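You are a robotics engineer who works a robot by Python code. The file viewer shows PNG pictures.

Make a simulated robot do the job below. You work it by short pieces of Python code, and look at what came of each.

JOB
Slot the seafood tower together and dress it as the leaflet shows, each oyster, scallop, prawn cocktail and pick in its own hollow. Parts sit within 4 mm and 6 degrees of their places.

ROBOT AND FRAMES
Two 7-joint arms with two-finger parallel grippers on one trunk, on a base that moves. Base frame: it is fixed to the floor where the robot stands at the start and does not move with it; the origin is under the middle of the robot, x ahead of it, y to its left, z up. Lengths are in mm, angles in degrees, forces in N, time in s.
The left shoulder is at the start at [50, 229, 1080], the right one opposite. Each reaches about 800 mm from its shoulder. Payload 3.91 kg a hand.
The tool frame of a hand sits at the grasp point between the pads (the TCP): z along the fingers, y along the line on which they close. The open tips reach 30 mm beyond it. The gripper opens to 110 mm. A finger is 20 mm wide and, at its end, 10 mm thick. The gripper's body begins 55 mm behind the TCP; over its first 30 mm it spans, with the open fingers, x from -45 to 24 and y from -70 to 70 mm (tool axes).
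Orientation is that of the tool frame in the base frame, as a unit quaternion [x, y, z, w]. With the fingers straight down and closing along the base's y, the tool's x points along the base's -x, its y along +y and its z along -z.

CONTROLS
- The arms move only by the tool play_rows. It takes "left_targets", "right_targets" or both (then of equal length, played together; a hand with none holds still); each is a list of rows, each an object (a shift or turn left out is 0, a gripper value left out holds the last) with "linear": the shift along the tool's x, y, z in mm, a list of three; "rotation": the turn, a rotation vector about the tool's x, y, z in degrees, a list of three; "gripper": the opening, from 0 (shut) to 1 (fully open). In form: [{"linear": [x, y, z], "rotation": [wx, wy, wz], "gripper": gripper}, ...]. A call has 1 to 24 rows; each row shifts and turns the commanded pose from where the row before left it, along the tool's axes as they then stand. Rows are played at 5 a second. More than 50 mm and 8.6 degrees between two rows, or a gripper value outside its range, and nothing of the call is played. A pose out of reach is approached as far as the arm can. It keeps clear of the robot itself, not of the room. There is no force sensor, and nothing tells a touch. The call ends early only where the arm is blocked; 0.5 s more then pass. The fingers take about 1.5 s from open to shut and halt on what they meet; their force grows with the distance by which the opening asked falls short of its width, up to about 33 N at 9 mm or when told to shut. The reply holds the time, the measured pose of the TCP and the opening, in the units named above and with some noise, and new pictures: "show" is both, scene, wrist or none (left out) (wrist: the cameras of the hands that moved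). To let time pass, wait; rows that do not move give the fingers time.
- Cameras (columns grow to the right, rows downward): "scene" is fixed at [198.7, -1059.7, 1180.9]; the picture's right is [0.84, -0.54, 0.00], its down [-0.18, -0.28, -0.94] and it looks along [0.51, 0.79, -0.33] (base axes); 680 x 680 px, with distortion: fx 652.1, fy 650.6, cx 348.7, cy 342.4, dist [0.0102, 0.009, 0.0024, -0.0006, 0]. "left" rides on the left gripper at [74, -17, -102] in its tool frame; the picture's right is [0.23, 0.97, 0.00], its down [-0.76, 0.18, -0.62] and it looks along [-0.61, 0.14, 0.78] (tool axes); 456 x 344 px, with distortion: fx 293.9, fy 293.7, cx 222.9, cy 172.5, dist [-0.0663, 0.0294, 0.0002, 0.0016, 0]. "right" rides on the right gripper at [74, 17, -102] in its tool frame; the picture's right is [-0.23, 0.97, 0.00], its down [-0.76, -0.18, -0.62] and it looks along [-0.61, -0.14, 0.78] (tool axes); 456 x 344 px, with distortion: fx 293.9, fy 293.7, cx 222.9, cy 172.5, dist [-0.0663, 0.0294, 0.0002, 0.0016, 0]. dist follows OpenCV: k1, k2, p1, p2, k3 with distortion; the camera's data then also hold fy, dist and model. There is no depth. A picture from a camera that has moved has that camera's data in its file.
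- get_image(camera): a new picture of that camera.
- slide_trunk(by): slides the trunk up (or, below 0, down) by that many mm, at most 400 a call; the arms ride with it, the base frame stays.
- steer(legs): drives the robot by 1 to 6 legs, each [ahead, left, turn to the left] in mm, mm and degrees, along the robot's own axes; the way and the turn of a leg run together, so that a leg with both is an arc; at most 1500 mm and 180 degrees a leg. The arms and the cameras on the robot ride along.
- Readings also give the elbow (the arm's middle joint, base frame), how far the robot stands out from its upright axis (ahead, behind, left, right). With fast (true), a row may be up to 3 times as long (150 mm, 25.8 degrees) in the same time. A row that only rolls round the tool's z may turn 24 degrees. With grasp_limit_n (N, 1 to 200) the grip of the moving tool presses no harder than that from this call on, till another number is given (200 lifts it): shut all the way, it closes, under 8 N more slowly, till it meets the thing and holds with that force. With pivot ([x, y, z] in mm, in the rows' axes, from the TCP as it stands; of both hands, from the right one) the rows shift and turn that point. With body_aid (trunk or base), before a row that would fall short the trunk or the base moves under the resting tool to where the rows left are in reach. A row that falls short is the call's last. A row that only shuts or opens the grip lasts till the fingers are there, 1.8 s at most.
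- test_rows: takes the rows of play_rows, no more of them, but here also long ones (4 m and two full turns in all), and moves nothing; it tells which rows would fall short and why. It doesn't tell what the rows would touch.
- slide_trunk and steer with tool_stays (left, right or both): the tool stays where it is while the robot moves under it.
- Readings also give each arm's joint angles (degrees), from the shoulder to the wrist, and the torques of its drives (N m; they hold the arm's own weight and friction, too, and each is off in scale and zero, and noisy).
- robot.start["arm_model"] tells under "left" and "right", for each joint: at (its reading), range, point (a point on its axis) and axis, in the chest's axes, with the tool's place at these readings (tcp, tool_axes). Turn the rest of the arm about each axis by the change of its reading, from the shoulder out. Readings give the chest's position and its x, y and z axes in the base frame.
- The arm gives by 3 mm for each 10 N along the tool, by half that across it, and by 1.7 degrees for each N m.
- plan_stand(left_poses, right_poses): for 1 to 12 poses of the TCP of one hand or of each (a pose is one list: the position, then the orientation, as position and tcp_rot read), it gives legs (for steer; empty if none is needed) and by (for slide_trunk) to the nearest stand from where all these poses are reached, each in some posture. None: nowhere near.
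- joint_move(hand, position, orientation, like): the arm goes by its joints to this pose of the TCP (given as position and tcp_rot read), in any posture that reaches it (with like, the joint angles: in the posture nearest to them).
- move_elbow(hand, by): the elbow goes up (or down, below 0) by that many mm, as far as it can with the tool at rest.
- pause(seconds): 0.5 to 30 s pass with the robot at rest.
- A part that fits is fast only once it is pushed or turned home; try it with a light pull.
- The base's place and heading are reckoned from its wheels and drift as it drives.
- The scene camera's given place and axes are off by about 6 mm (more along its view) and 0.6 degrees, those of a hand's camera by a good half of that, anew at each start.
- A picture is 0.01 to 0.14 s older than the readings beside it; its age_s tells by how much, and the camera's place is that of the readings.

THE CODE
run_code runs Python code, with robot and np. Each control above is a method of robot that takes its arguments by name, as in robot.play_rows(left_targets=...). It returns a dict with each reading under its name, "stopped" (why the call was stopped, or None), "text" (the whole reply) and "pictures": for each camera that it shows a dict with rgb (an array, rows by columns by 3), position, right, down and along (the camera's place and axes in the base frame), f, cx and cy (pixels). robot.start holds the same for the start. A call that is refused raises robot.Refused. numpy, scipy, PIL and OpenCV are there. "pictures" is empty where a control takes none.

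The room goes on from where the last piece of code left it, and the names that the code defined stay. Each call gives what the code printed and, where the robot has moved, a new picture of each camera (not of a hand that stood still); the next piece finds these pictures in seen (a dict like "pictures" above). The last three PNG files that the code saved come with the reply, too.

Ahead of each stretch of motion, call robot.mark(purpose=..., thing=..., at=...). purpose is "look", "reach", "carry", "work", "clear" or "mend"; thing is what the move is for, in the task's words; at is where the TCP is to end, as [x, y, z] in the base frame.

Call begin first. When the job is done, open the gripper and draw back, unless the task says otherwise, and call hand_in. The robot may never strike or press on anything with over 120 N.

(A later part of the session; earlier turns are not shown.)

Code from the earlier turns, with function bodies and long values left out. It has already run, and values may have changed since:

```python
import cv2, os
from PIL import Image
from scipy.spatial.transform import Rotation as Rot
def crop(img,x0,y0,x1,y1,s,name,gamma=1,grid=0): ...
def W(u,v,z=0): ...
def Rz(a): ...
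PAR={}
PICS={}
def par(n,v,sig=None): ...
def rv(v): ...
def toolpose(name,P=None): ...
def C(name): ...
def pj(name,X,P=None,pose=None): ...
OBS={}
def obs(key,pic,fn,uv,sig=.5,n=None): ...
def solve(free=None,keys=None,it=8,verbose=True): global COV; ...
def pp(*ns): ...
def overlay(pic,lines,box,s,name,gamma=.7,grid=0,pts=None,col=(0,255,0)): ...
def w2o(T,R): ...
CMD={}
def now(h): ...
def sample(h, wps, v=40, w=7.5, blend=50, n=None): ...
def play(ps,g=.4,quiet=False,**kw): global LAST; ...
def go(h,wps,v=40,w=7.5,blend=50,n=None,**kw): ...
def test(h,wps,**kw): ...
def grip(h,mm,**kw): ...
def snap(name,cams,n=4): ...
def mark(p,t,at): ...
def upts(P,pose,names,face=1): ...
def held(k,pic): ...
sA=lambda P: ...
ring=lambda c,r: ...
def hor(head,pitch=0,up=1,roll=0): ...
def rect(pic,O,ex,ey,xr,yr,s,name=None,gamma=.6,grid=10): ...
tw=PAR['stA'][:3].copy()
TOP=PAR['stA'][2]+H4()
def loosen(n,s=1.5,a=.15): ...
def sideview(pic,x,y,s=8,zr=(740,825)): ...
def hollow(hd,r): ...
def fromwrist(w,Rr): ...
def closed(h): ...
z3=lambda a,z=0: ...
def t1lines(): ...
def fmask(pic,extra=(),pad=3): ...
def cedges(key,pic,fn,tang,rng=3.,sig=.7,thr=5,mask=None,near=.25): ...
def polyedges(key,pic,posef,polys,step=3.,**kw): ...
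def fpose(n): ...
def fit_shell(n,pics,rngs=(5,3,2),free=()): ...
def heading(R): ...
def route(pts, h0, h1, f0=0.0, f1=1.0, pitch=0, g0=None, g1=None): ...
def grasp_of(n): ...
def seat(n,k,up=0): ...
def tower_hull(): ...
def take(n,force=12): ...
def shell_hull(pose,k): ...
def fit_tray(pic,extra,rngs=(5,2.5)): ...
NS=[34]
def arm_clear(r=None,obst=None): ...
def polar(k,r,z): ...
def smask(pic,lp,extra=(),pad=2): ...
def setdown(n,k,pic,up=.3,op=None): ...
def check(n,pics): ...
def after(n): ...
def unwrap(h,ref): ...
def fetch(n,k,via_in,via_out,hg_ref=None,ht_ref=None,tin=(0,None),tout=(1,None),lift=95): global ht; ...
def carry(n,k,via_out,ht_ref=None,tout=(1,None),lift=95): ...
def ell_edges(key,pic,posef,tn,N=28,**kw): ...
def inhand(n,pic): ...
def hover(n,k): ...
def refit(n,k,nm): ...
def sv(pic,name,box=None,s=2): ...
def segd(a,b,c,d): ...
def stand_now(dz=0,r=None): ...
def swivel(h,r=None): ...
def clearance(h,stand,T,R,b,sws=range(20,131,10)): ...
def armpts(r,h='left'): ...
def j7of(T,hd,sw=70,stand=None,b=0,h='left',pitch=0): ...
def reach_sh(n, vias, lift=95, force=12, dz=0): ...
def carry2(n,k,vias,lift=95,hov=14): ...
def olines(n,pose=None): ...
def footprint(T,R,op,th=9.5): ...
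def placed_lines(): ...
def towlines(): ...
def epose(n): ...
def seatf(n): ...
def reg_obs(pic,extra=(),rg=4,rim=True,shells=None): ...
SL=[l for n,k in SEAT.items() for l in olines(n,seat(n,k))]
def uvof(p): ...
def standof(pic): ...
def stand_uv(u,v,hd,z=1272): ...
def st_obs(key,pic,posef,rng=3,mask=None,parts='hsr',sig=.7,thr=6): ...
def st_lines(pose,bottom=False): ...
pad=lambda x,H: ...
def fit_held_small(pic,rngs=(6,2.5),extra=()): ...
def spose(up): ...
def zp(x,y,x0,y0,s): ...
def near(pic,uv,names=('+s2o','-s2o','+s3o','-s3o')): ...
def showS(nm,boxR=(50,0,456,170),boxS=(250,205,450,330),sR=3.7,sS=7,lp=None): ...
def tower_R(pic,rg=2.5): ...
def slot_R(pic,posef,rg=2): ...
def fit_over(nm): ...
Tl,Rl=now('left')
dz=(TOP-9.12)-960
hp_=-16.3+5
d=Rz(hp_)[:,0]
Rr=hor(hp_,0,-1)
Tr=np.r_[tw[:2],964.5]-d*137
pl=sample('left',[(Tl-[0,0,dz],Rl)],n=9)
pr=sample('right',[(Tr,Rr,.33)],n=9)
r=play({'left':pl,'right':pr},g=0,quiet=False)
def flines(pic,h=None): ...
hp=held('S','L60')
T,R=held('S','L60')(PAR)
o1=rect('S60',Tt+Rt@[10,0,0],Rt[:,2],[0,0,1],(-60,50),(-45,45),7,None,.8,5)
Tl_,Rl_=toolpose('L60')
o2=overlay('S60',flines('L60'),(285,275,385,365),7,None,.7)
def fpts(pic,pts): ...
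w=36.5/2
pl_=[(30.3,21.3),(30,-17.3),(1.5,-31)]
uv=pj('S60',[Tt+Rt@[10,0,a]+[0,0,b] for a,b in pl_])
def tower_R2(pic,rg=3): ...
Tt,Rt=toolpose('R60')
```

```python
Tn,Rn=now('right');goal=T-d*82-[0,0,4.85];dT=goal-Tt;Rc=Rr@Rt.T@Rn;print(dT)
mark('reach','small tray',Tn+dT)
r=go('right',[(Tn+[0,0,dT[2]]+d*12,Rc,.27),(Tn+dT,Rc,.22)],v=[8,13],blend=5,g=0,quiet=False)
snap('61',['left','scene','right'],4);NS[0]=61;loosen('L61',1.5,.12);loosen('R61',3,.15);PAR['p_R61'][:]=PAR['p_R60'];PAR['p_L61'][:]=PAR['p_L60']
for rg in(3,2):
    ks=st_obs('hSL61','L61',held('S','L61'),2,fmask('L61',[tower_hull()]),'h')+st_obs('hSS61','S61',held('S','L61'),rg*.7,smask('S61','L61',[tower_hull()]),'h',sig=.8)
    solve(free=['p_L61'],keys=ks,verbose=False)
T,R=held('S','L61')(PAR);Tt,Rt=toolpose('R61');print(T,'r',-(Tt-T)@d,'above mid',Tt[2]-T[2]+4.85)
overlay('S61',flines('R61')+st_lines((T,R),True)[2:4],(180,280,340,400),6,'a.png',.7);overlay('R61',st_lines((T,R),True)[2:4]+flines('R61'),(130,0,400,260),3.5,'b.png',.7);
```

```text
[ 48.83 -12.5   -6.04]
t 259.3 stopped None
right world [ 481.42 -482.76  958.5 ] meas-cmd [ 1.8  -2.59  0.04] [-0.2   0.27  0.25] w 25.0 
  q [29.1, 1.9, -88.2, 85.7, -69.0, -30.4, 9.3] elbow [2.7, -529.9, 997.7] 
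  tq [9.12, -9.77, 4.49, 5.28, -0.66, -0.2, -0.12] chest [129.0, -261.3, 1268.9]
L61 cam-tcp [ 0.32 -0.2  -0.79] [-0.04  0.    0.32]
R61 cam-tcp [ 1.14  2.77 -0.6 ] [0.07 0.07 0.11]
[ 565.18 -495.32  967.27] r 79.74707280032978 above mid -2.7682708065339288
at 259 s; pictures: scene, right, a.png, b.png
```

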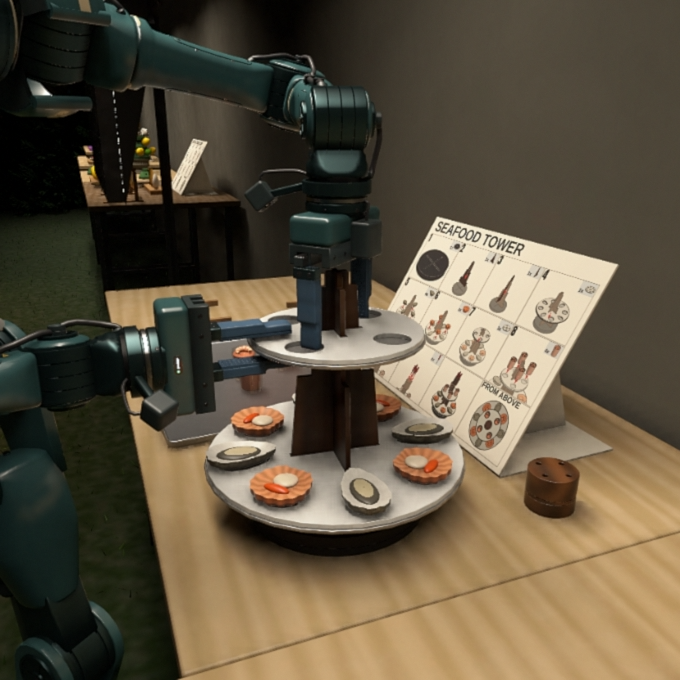

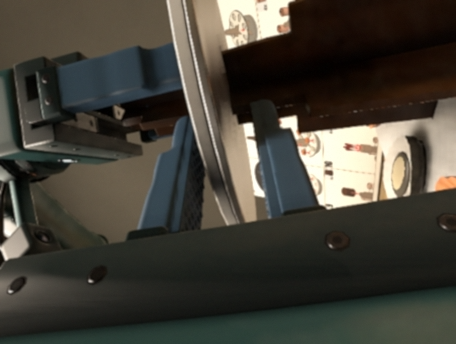

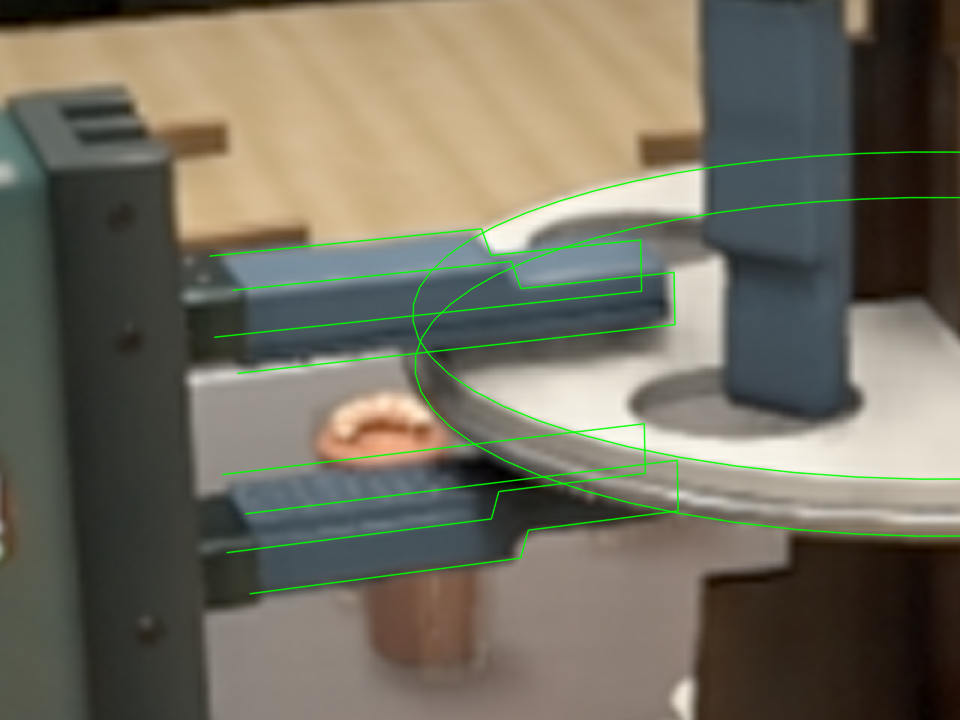

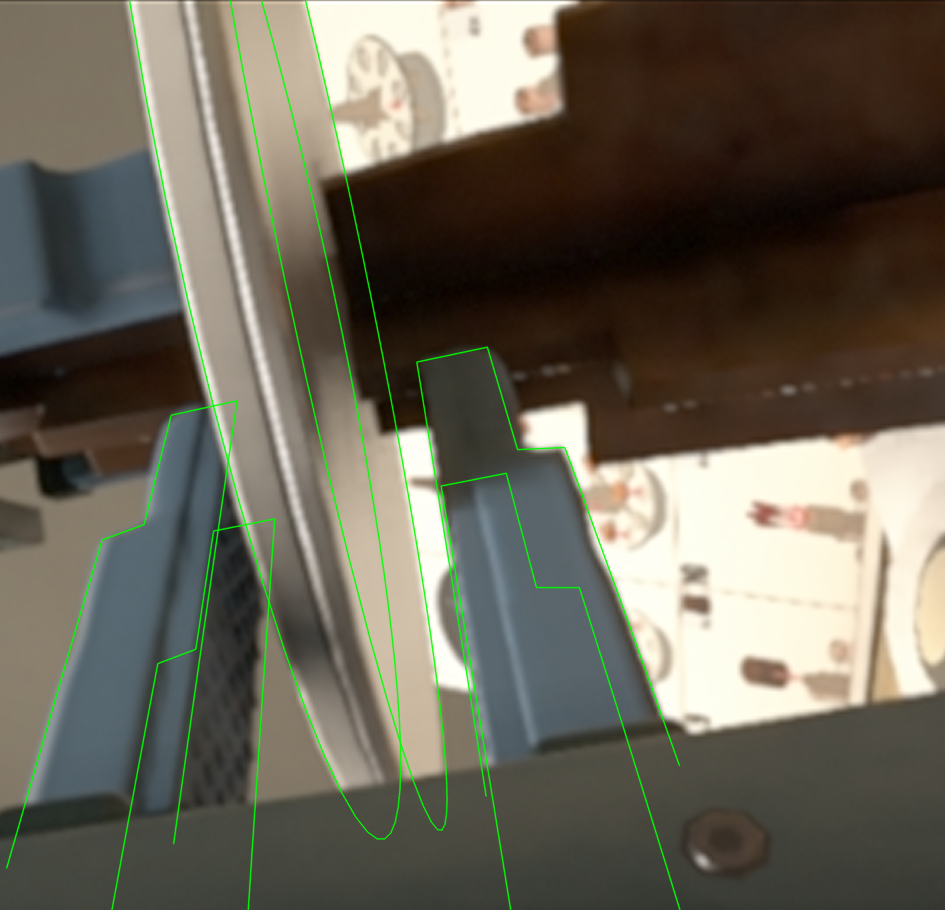

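```python
Tn,Rn=now('right');mark('reach','small tray',Tn+[0,0,2.4])
To,Ro=w2o(Tn+[0,0,2.4],Rn)
r=play({'right':[(To,Ro,.17),(To,Ro,0)]},g=0,quiet=True,grasp_limit_n=200);print('right width',r['right_gripper_width'],'left',r['left_gripper_width'])
if not 6<r['right_gripper_width']<11.5:
    r=grip('right',0,g=0,quiet=True);print('right width',r['right_gripper_width'])
assert 6<r['right_gripper_width']<11.5
Tl,Rl=now('left');mark('clear','small tray',Tl+[0,0,80])
r=grip('left',110,g=0,quiet=True);print('left',r['left_gripper_width'])
r=go('left',[(Tl+[0,0,22],Rl)],v=10,g=0,quiet=True)
snap('62',['left','scene','right'],4);NS[0]=62;loosen('L62',1.5,.12);loosen('R62',3,.15)
par('S2',np.r_[T,0,0,0],[3,3,4,3,3,2])
def freeS(n): return lambda P:(P[n][:3],Rz(-16.3)@rv(P[n][3:]))
for rg in(4,2):
    ks=st_obs('fSL62','L62',freeS('S2'),rg*2,fmask('L62',[tower_hull()]),'hr')+st_obs('fSS62','S62',freeS('S2'),rg*.7,smask('S62','L62',[tower_hull()]),'h',sig=.8)
    solve(free=['p_L62','S2'],keys=ks,verbose=rg<3)
print(PAR['S2'][:3]-T,PAR['S2'][3:],PAR['p_L62']);overlay('S62',st_lines(freeS('S2')(PAR),True),(200,270,440,400),5,'a.png',.7);overlay('L62',st_lines(freeS('S2')(PAR))+towlines(),(0,0,456,280),3,'b.png',.9);
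```

```text
right width 10.0 left 96.1
left 109.9
L62 cam-tcp [-1.87  0.27 -0.37] [-0.05  0.06  0.16]
R62 cam-tcp [ 1.74  1.71 -0.39] [ 0.06  0.   -0.  ]
rms px: {'fSL62h': 0.39, 'fSL62r': 0.93, 'fSS62h': 0.31}
[ 0.21 -0.22 -2.2 ] [-0.12  0.43  0.23] [ 1.11  0.74 -1.25 -0.04  0.06  0.  ]
at 262 s; pictures: scene, right, left, a.png, b.png
```

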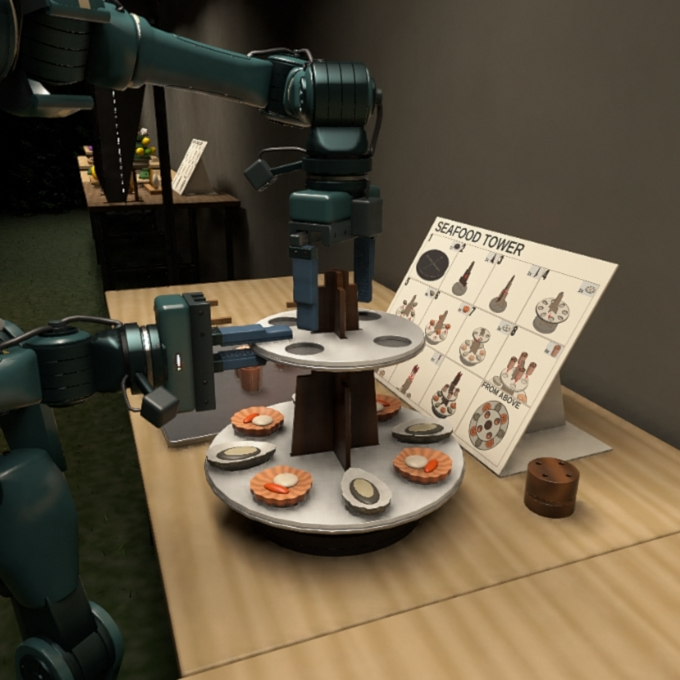

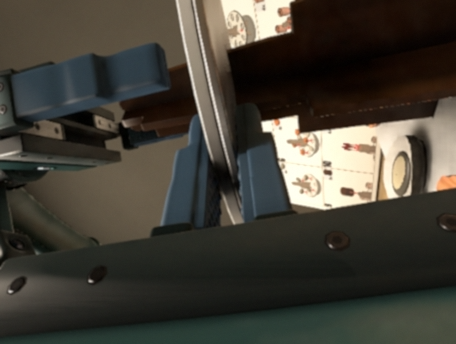

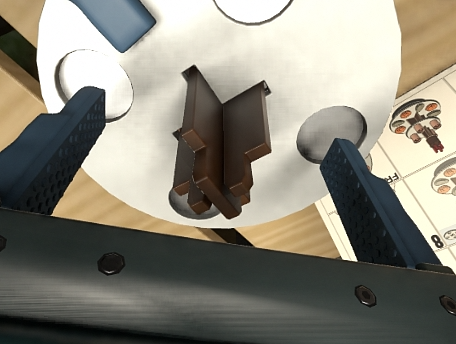

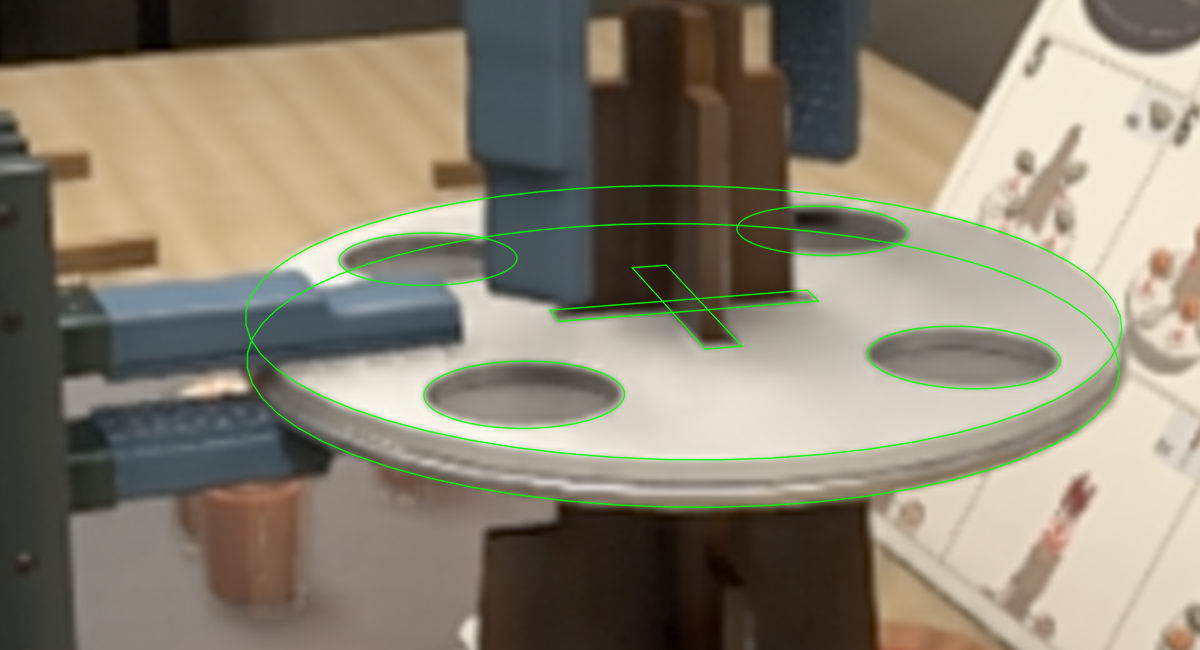

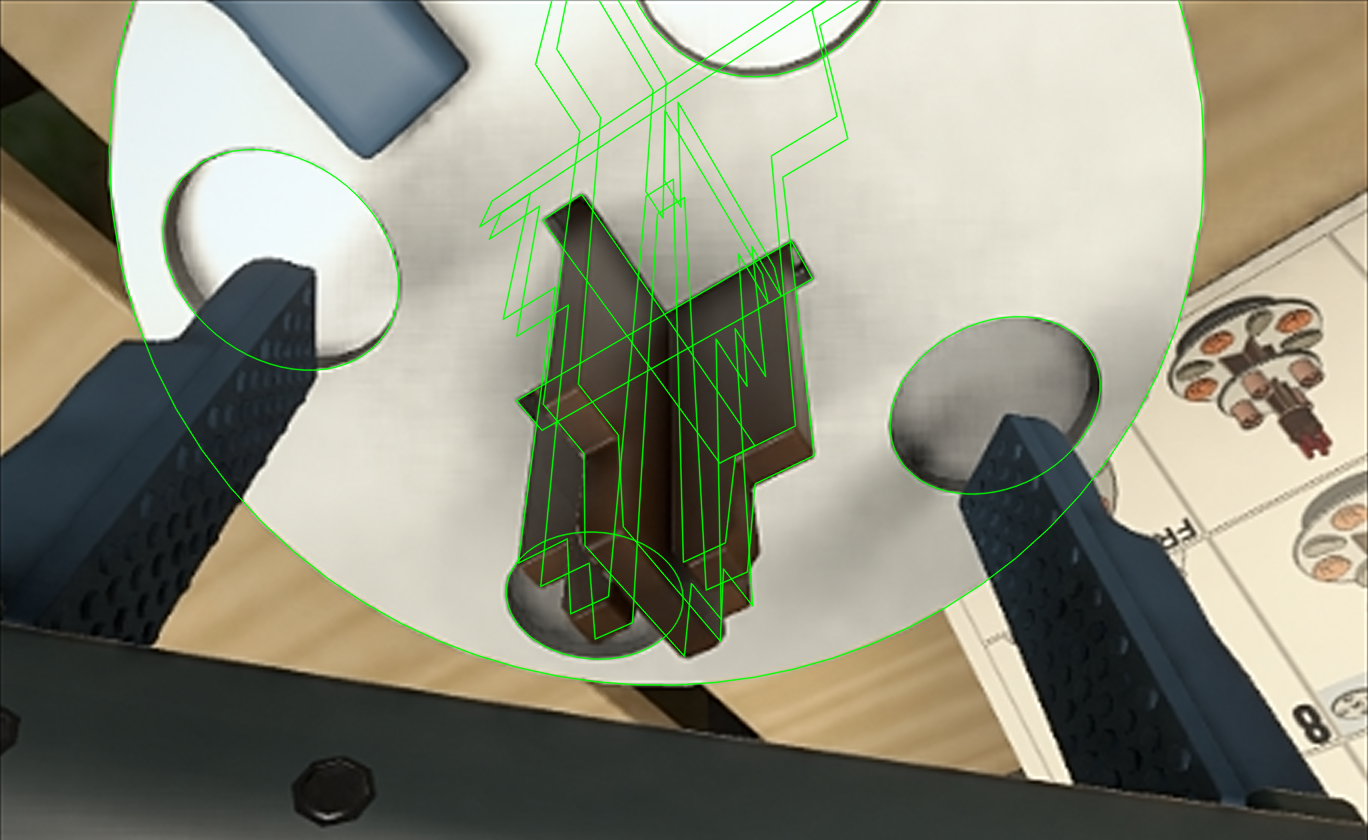

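```python
SEATZ=785.34+130.8+9.7
Tn,Rn=now('right');dz=PAR['S2'][2]-SEATZ-3;mark('carry','small tray',Tn-[0,0,dz+3])
r=go('right',[(Tn-[0,0,dz],Rn)],v=8,g=0,quiet=False)
def look_small(nm,z0,cams=('left','scene','right')):
    snap(nm,list(cams),4);NS[0]=int(nm);loosen('L'+nm,1.5,.12);n='S'+nm+'_'
    par(n,np.r_[tw[:2],z0,0,0,0],[3,3,4,3,3,2])
    for rg in(4,2):
        ks=st_obs('fSL'+nm,'L'+nm,freeS(n),rg*2,fmask('L'+nm,[tower_hull()]),'hr')+st_obs('fSS'+nm,'S'+nm,freeS(n),rg*.7,smask('S'+nm,'L'+nm,[tower_hull()]),'h',sig=.8)
        solve(free=['p_L'+nm,n],keys=ks,verbose=rg<3)
    print('small tray vs seat',Rz(16.3)@(PAR[n][:3]-np.r_[tw[:2],SEATZ]),PAR[n][3:],PAR['p_L'+nm])
    overlay('S'+nm,st_lines(freeS(n)(PAR),True),(200,300,440,430),5,'a.png',.7);overlay('L'+nm,st_lines(freeS(n)(PAR)),(0,0,456,280),2.5,'b.png',.9)
look_small('63',SEATZ+3);crop(PICS['R63']['rgb'],150,0,400,200,5,'c.png',.6);
```

```text
t 263.7 stopped None
right world [ 481.09 -480.36  925.4 ] meas-cmd [ 1.5  -0.19  0.76] [0.21 0.28 0.09] w 10.0 
  q [27.3, 0.7, -89.2, 79.2, -79.5, -30.3, 19.8] elbow [6.9, -519.1, 995.1] 
  tq [9.23, -12.88, 4.57, 6.7, -1.35, -0.65, -0.09] chest [129.0, -261.7, 1268.9]
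L63 cam-tcp [-1.63  0.43 -0.18] [ 0.01 -0.09  0.19]
R63 cam-tcp [-0.04  0.83 -1.91] [-0.08  0.05 -0.09]
rms px: {'fSL63h': 0.43, 'fSL63r': 0.33, 'fSS63h': 0.37}
small tray vs seat [-0.84  1.32  5.44] [ 0.16 -0.02  0.24] [ 1.19  0.99 -0.23 -0.05  0.05  0.  ]
at 264 s; pictures: scene, right, a.png, b.png, c.png
```

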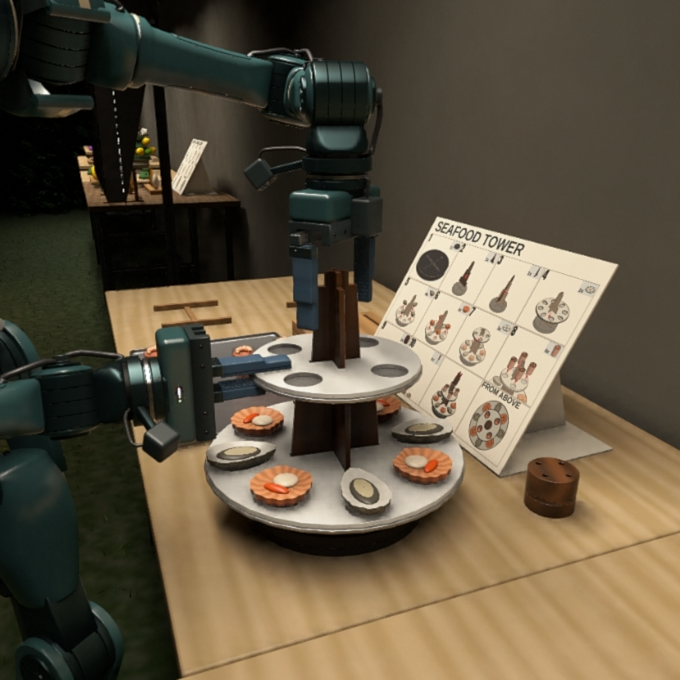

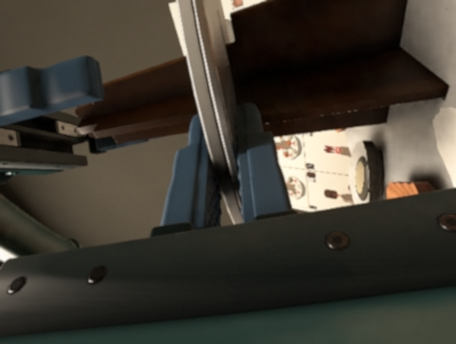

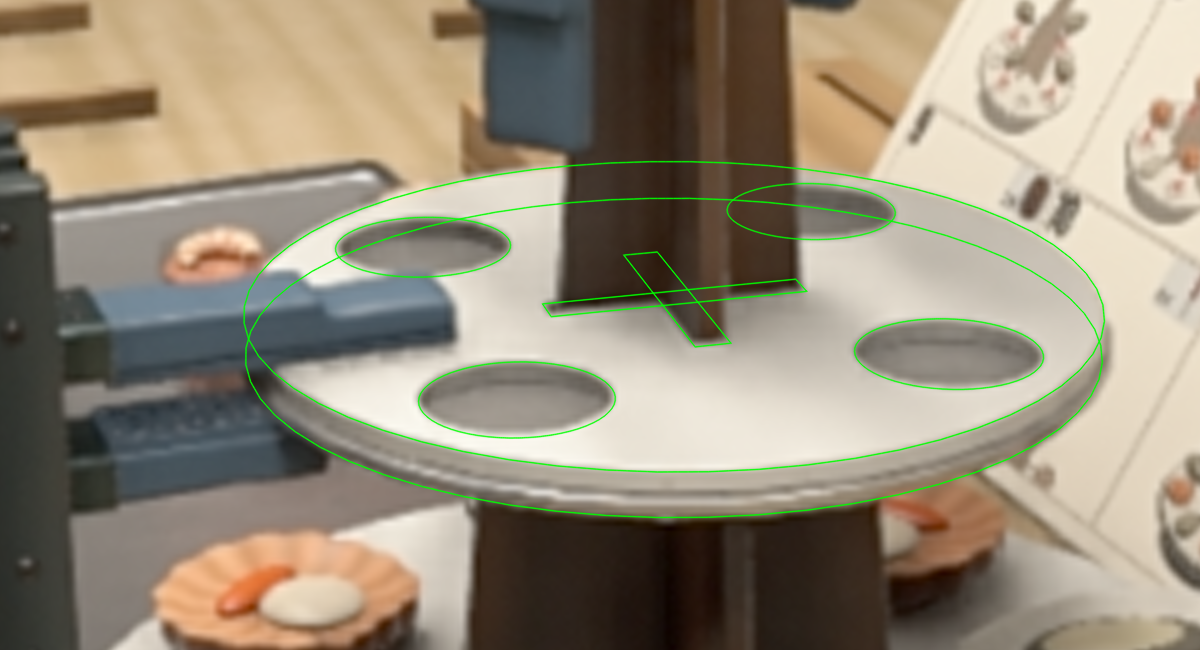

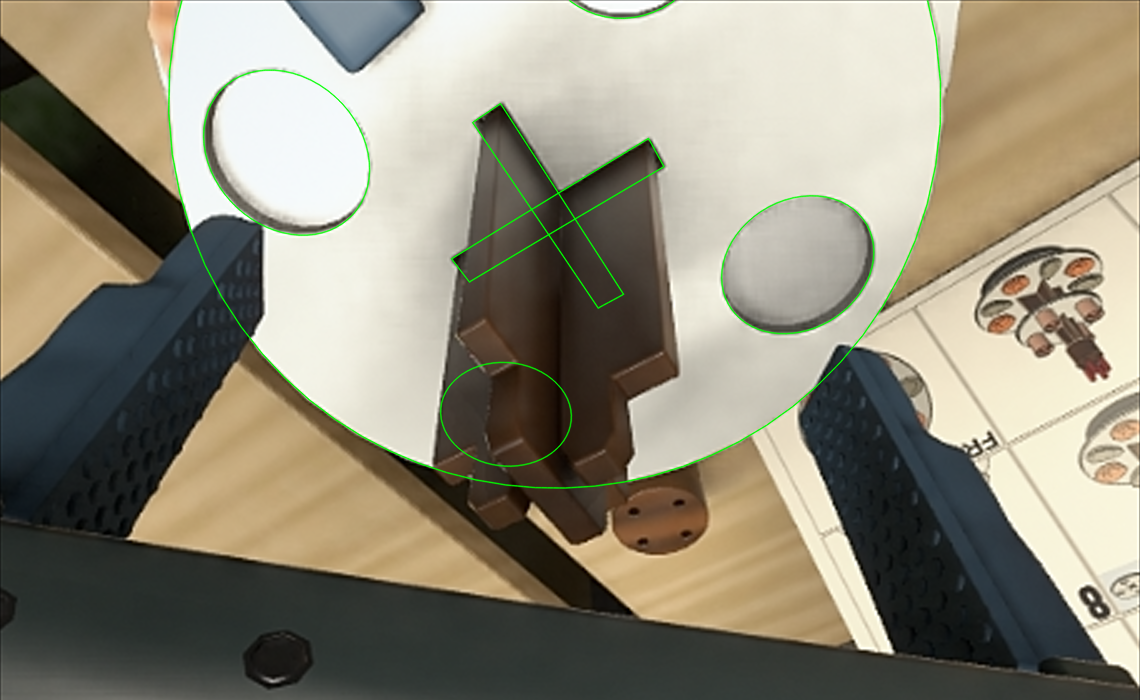

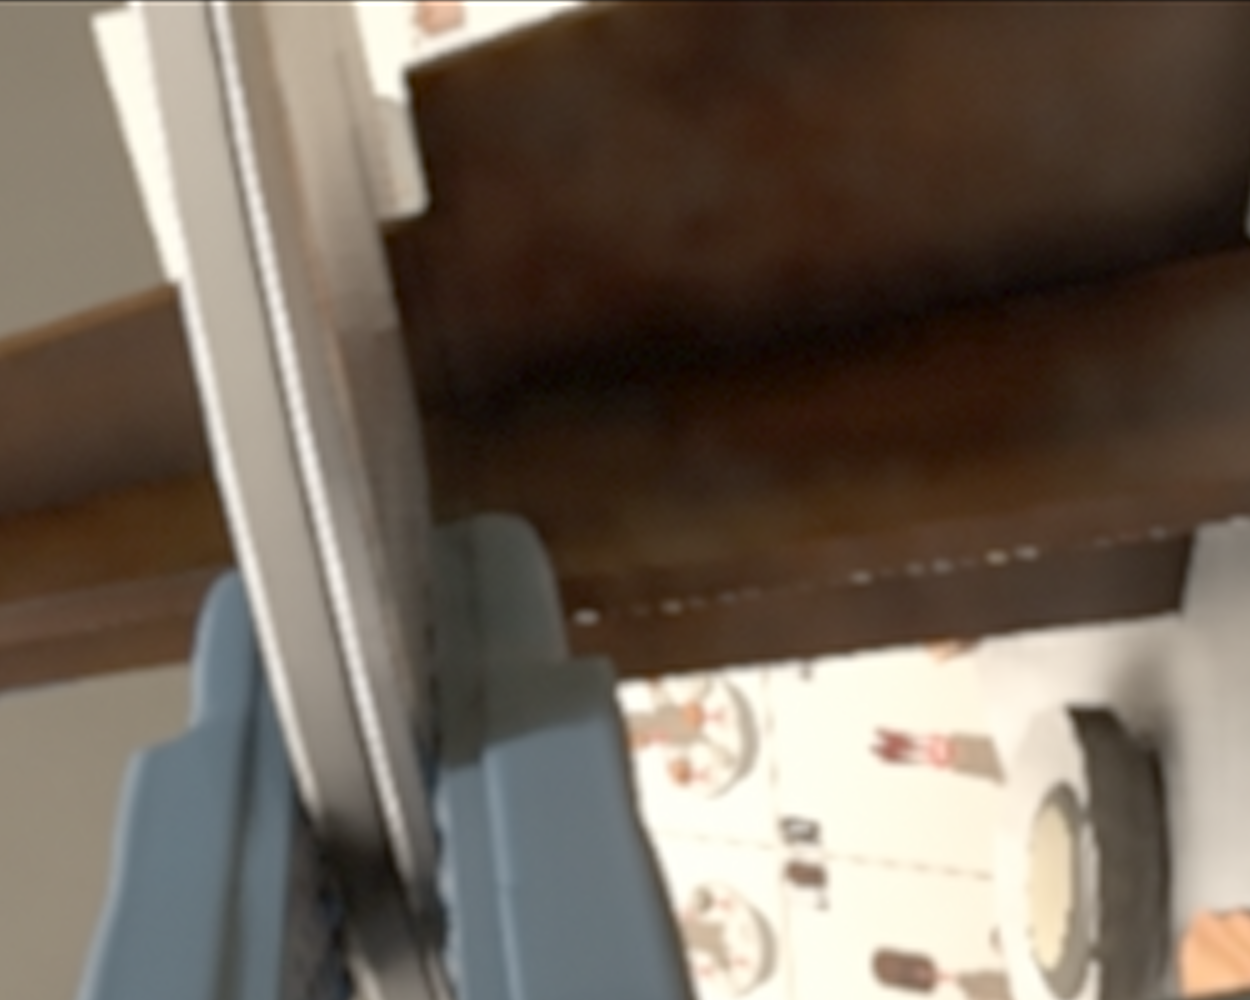

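```python
Tn,Rn=now('right');dT=np.r_[tw[:2],SEATZ-.4]-PAR['S63_'][:3];print(dT)
r=go('right',[(Tn+dT,Rn)],v=2.5,g=0,quiet=False)
look_small('64',SEATZ);crop(PICS['R64']['rgb'],170,0,290,90,8,'c.png',.6);
```

```text
[ 0.43 -1.5  -5.84]
t 265.2 stopped None
right world [ 480.22 -483.07  920.6 ] meas-cmd [ 0.19 -1.38  1.8 ] [0.15 0.23 0.14] w 10.0 
  q [27.5, 0.6, -89.6, 78.0, -81.4, -30.3, 22.2] elbow [5.4, -522.1, 995.2] 
  tq [9.87, -12.18, 5.24, 6.07, -1.17, -0.94, -0.05] chest [128.7, -261.5, 1268.9]
L64 cam-tcp [-1.91  0.36 -0.47] [-0.04  0.05  0.18]
R64 cam-tcp [-1.28  1.78 -1.02] [-0.03 -0.04 -0.1 ]
rms px: {'fSL64h': 0.36, 'fSL64r': 0.7, 'fSS64h': 0.26}
small tray vs seat [-0.8  -0.35 -0.04] [ 0.11 -0.01  0.29] [ 1.04  0.94 -0.34 -0.03  0.04 -0.01]
at 265 s; pictures: scene, right, a.png, b.png, c.png
```

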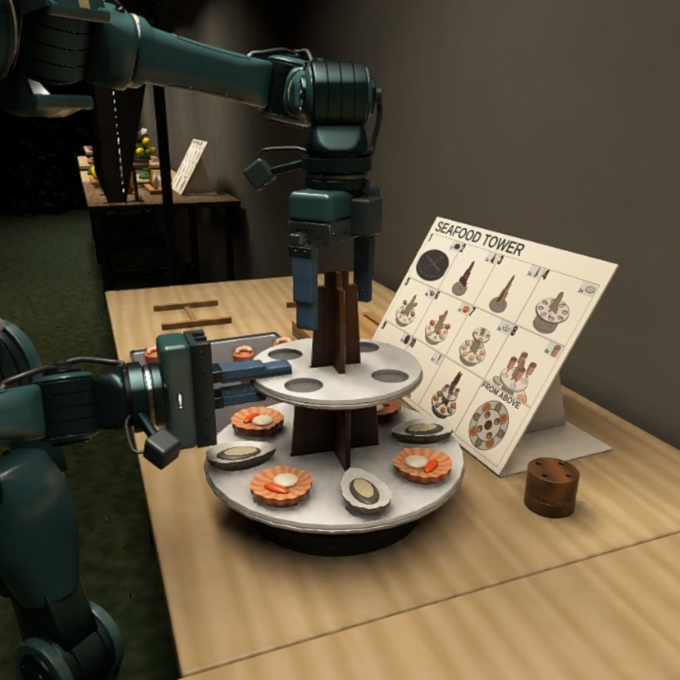

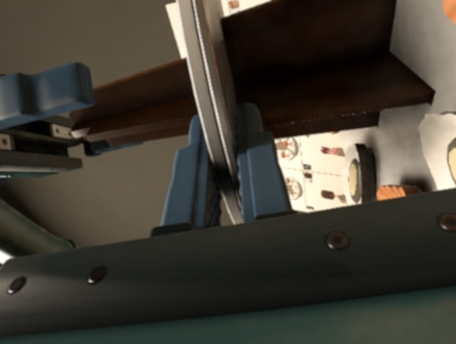

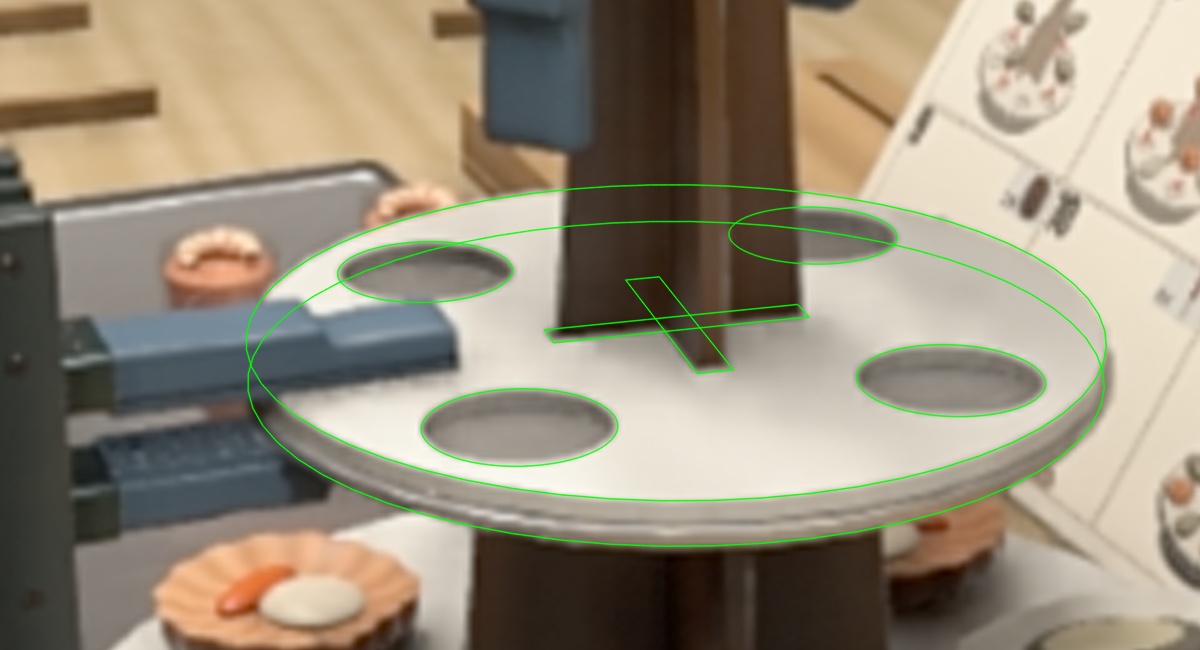

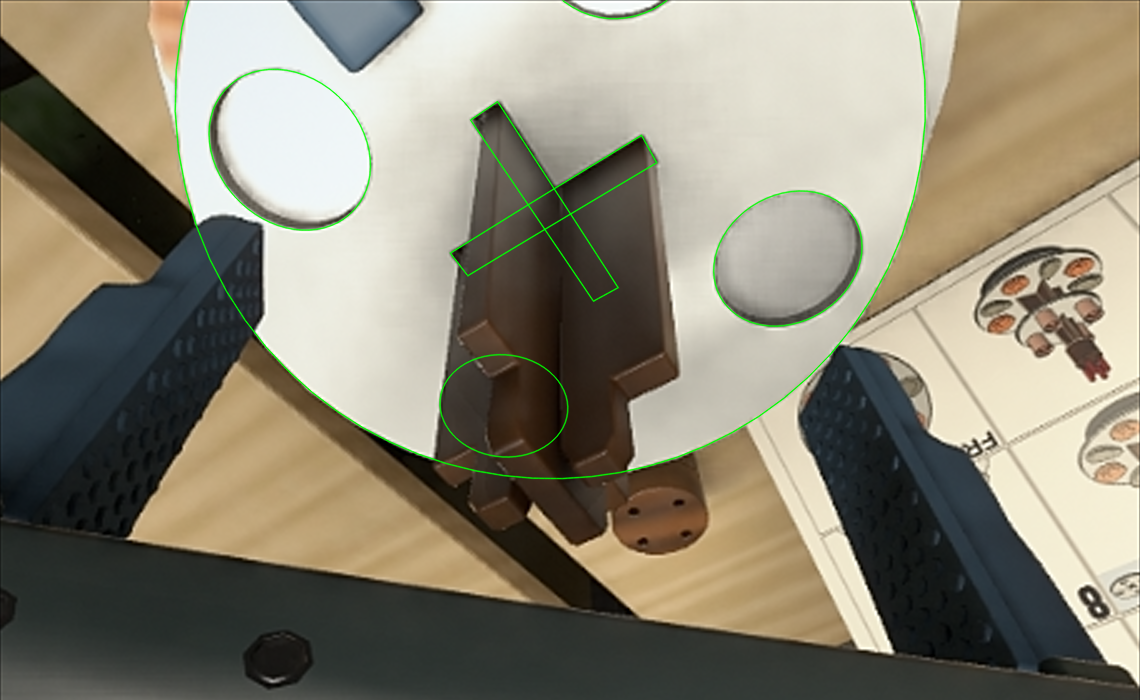

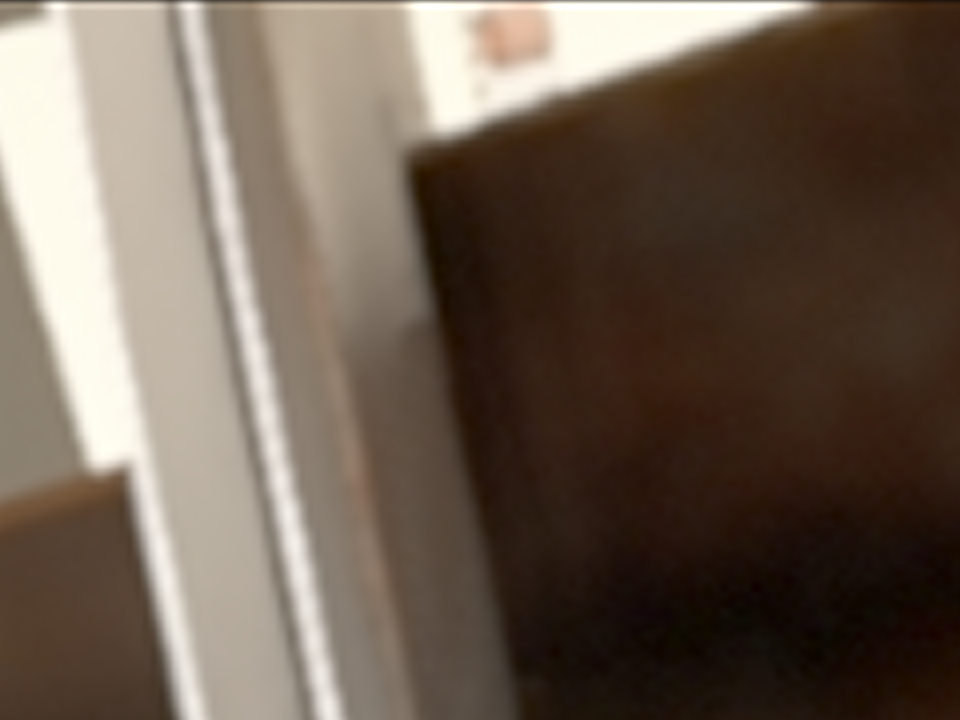

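```python
Tn,Rn=now('right');side=Rz(hp_)[:,1];park=np.r_[tw[:2],970]-d*205-side*50
mark('clear','small tray',park)
To,Ro=CMD['right'];play({'right':[(To,Ro,16/110),(To,Ro,26/110),(To,Ro,32/110)]},g=0,quiet=True)
r=go('right',[(Tn-d*62,Rn,32/110),(park,Rr,1.)],v=[16,22],blend=15,quiet=False)
look_small('65',SEATZ);sv('R65','c.png',None,2.5)
```

```text
t 269.6 stopped None
right world [ 354.84 -502.15  970.8 ] meas-cmd [0.58 1.24 0.8 ] [ 0.09 -0.24 -0.09] w 109.7 
  q [27.0, 25.3, -89.6, 109.9, -70.3, -32.1, 9.1] elbow [-121.2, -559.7, 1011.0] 
  tq [7.63, -4.21, 4.6, 5.13, -0.96, -0.16, -0.02] chest [128.6, -261.5, 1268.9]
L65 cam-tcp [-1.83  0.41 -0.37] [-0.04  0.04  0.19]
R65 cam-tcp [2.9  0.74 2.09] [-0.05 -0.11  0.  ]
rms px: {'fSL65h': 0.4, 'fSL65r': 0.99, 'fSS65h': 0.23}
small tray vs seat [-0.76 -0.25 -0.05] [ 0.12 -0.02  0.26] [ 1.04  0.95 -0.38 -0.03  0.05 -0.  ]
at 270 s; pictures: scene, right, a.png, b.png, c.png
```

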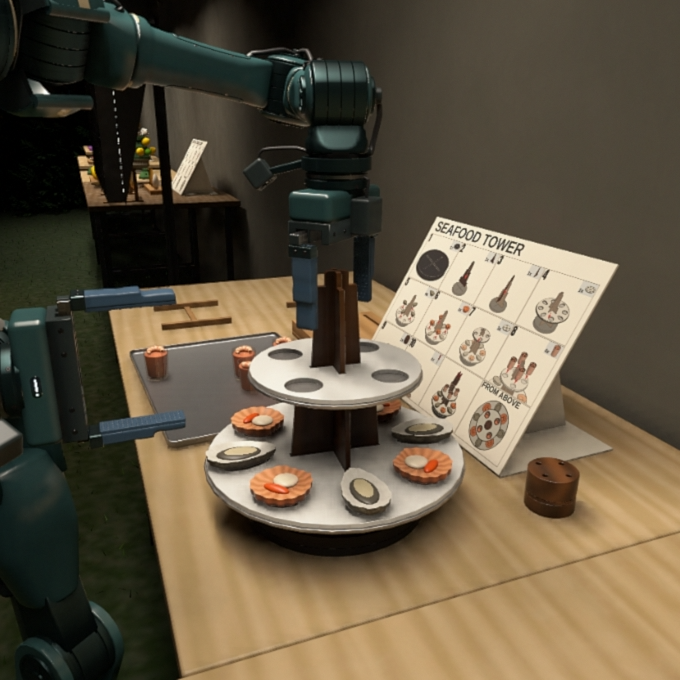

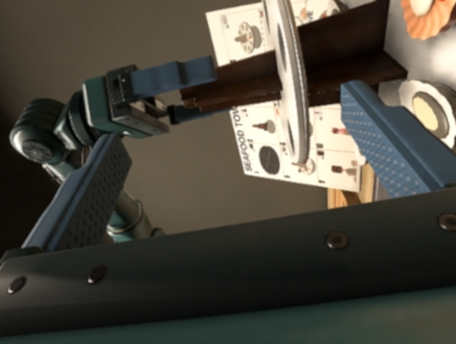

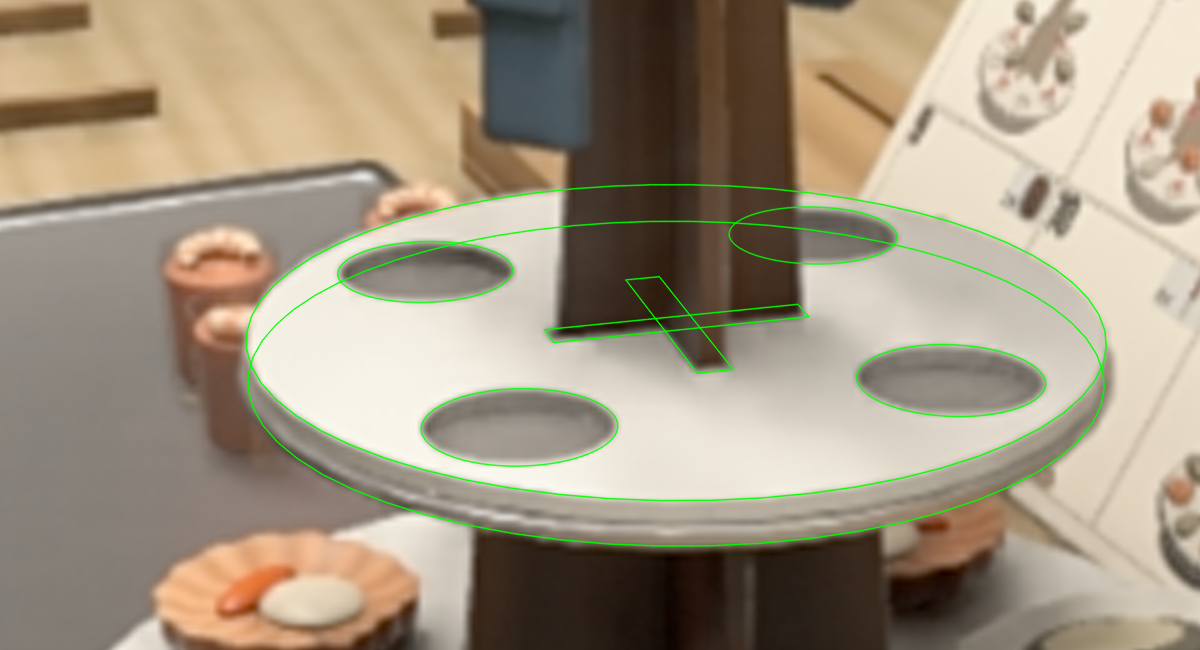

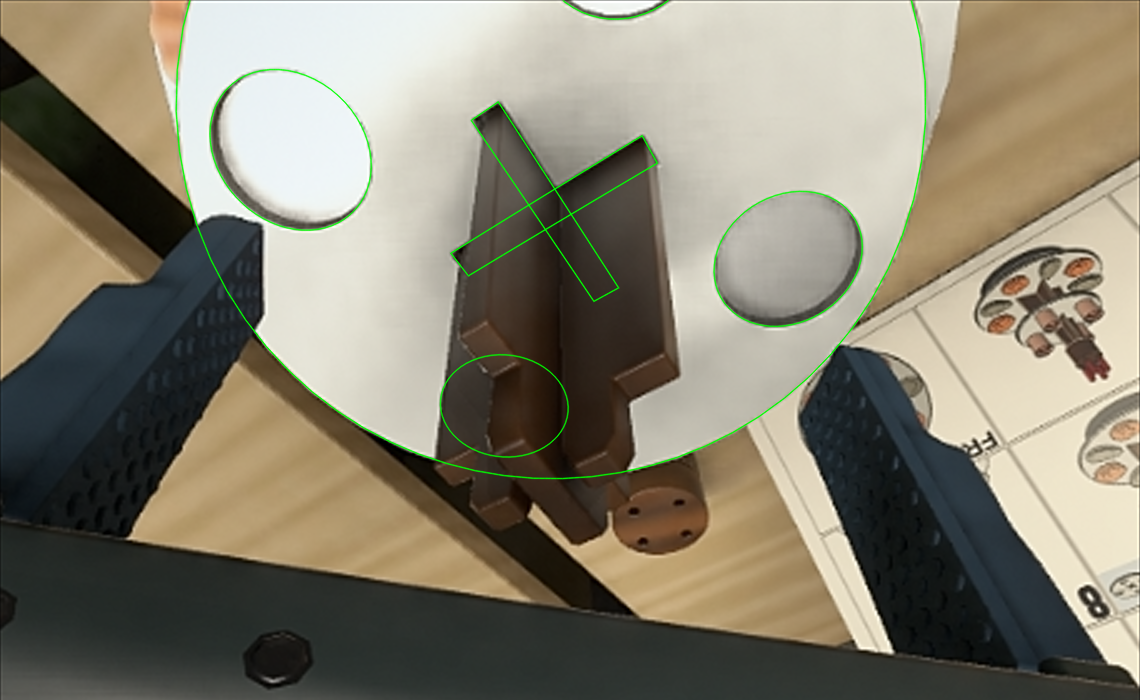

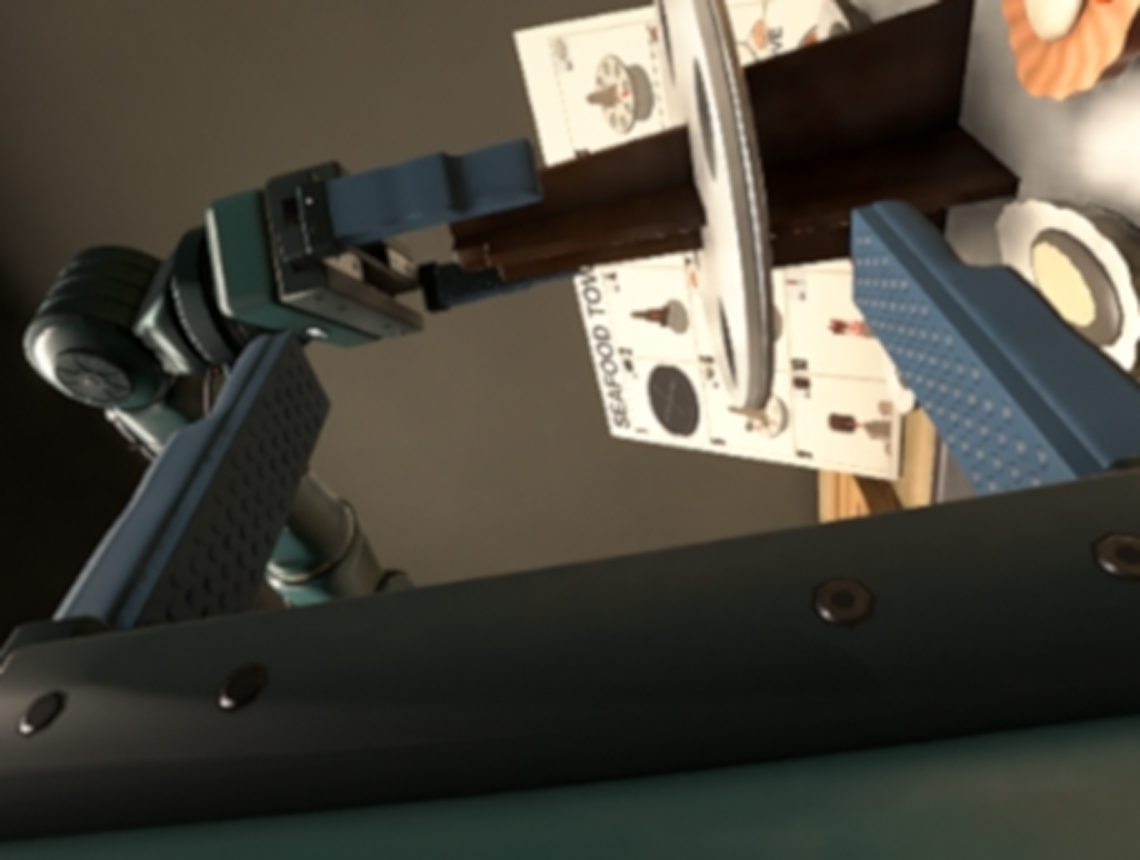

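```python
print([k for k in PAR if not k.startswith(('p_','f_','e_','st'))])
lf=W(880,-350,800)
c=[]
for nm in PICS:
    if nm[0]!='L':continue
    cam=C(nm)
    if (lf-cam['position'])@cam['along']>50:
        q=pj(nm,lf)[0]
        if fmask(nm)(*q): c.append((round(np.linalg.norm(lf-cam['position'])),nm,np.round(q).tolist()))
print(sorted(c))
```

```text
['scene', 'he_left', 'he_right', 'base', 'basedim', 'bigx', 'leafc', 'oy1', 'oy2', 'oy3', 'sc1', 'sc2', 'sc3', 'sc4', 'tc1', 'tc2', 'tc3', 'tip', 'zt', 'prof', 'upA', 'upB', 'dep', 'rk1', 'rk2', 'pk0', 'pk1', 'pk2', 'pk3', 'leafd', 'ch0', 'ch1', 'ch2', 'ch3', 'rk3', 'rk4', 'gA', 'w3b', 'gB', 'sw', 'big', 'bigd', 'big2', 'small', 'smalld', 'smh', 'big3', 'gT', 'T1', 'oy4', 'zs', 'goy2', 'goy4', 'mant', 'goy3', 'goy1', 'roe', 'mus', 'gsc4', 'gsc1', 'gsc3', 'gsc2', 'gS', 'S2', 'S63_', 'S64_', 'S65_']
[(343, 'L38', [443.0, 196.0]), (411, 'L10', [396.0, 123.0]), (414, 'L9', [393.0, 123.0]), (426, 'L8', [388.0, 122.0]), (449, 'L7', [370.0, 120.0]), (480, 'L57', [314.0, 134.0]), (489, 'L1', [279.0, 239.0]), (574, 'L3', [255.0, 132.0]), (624, 'L2', [266.0, 167.0])]
at 270 s; pictures: none, as the robot has not moved
```

```python
O=W(846,-405,752);n_=np.array([145,268.]);n_/=np.linalg.norm(n_);ey=W(n_[0],0,n_[1]);ex=W(0,-1,0)
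ims=[rect(p,O,ex,ey,(-130,10),(-10,120),5,None,1.2,0) for p in('L7','L8','L10','L62')]
Image.fromarray(np.vstack([np.hstack(ims[:2]),np.hstack(ims[2:])])).save('a.png')
CK={'ck1':(506,-13),'ck2':(630,-94),'ck3':(615,-152),'ck4':(712,-88)}
rows=[];CV={}
for n,p in CK.items():
    c=[]
    X=np.vstack([ring([p[0],p[1],808],22),ring([p[0],p[1],753],18)])
    for nm in PICS:
        if nm[0]!='L':continue
        cam=C(nm);Y=X-cam['position']
        if (Y@cam['along']/np.linalg.norm(Y,axis=1)).min()>.65:
            m=fmask(nm,pad=0);f=np.mean([m(*q) for q in pj(nm,X)])
            if f>.9:c.append((np.linalg.norm(Y[0]),nm))
    c=[x[1] for x in sorted(c)][:4];CV[n]=c;ims=[]
    for nm in c+['S48']:
        q=pj(nm,[p[0],p[1],785])[0].astype(int);h=45 if nm[0]=='L' else 27;o=crop(PICS[nm]['rgb'],q[0]-h,q[1]-h,q[0]+h,q[1]+h,135/h,None,1);cv2.putText(o,n+nm,(3,14),0,.5,(255,255,0),1);ims.append(o)
    while len(ims)<5: ims.append(ims[0]*0)
    rows.append(np.hstack(ims))
Image.fromarray(np.vstack(rows)).save('b.png')
```

```text
at 270 s; pictures: a.png, b.png
```

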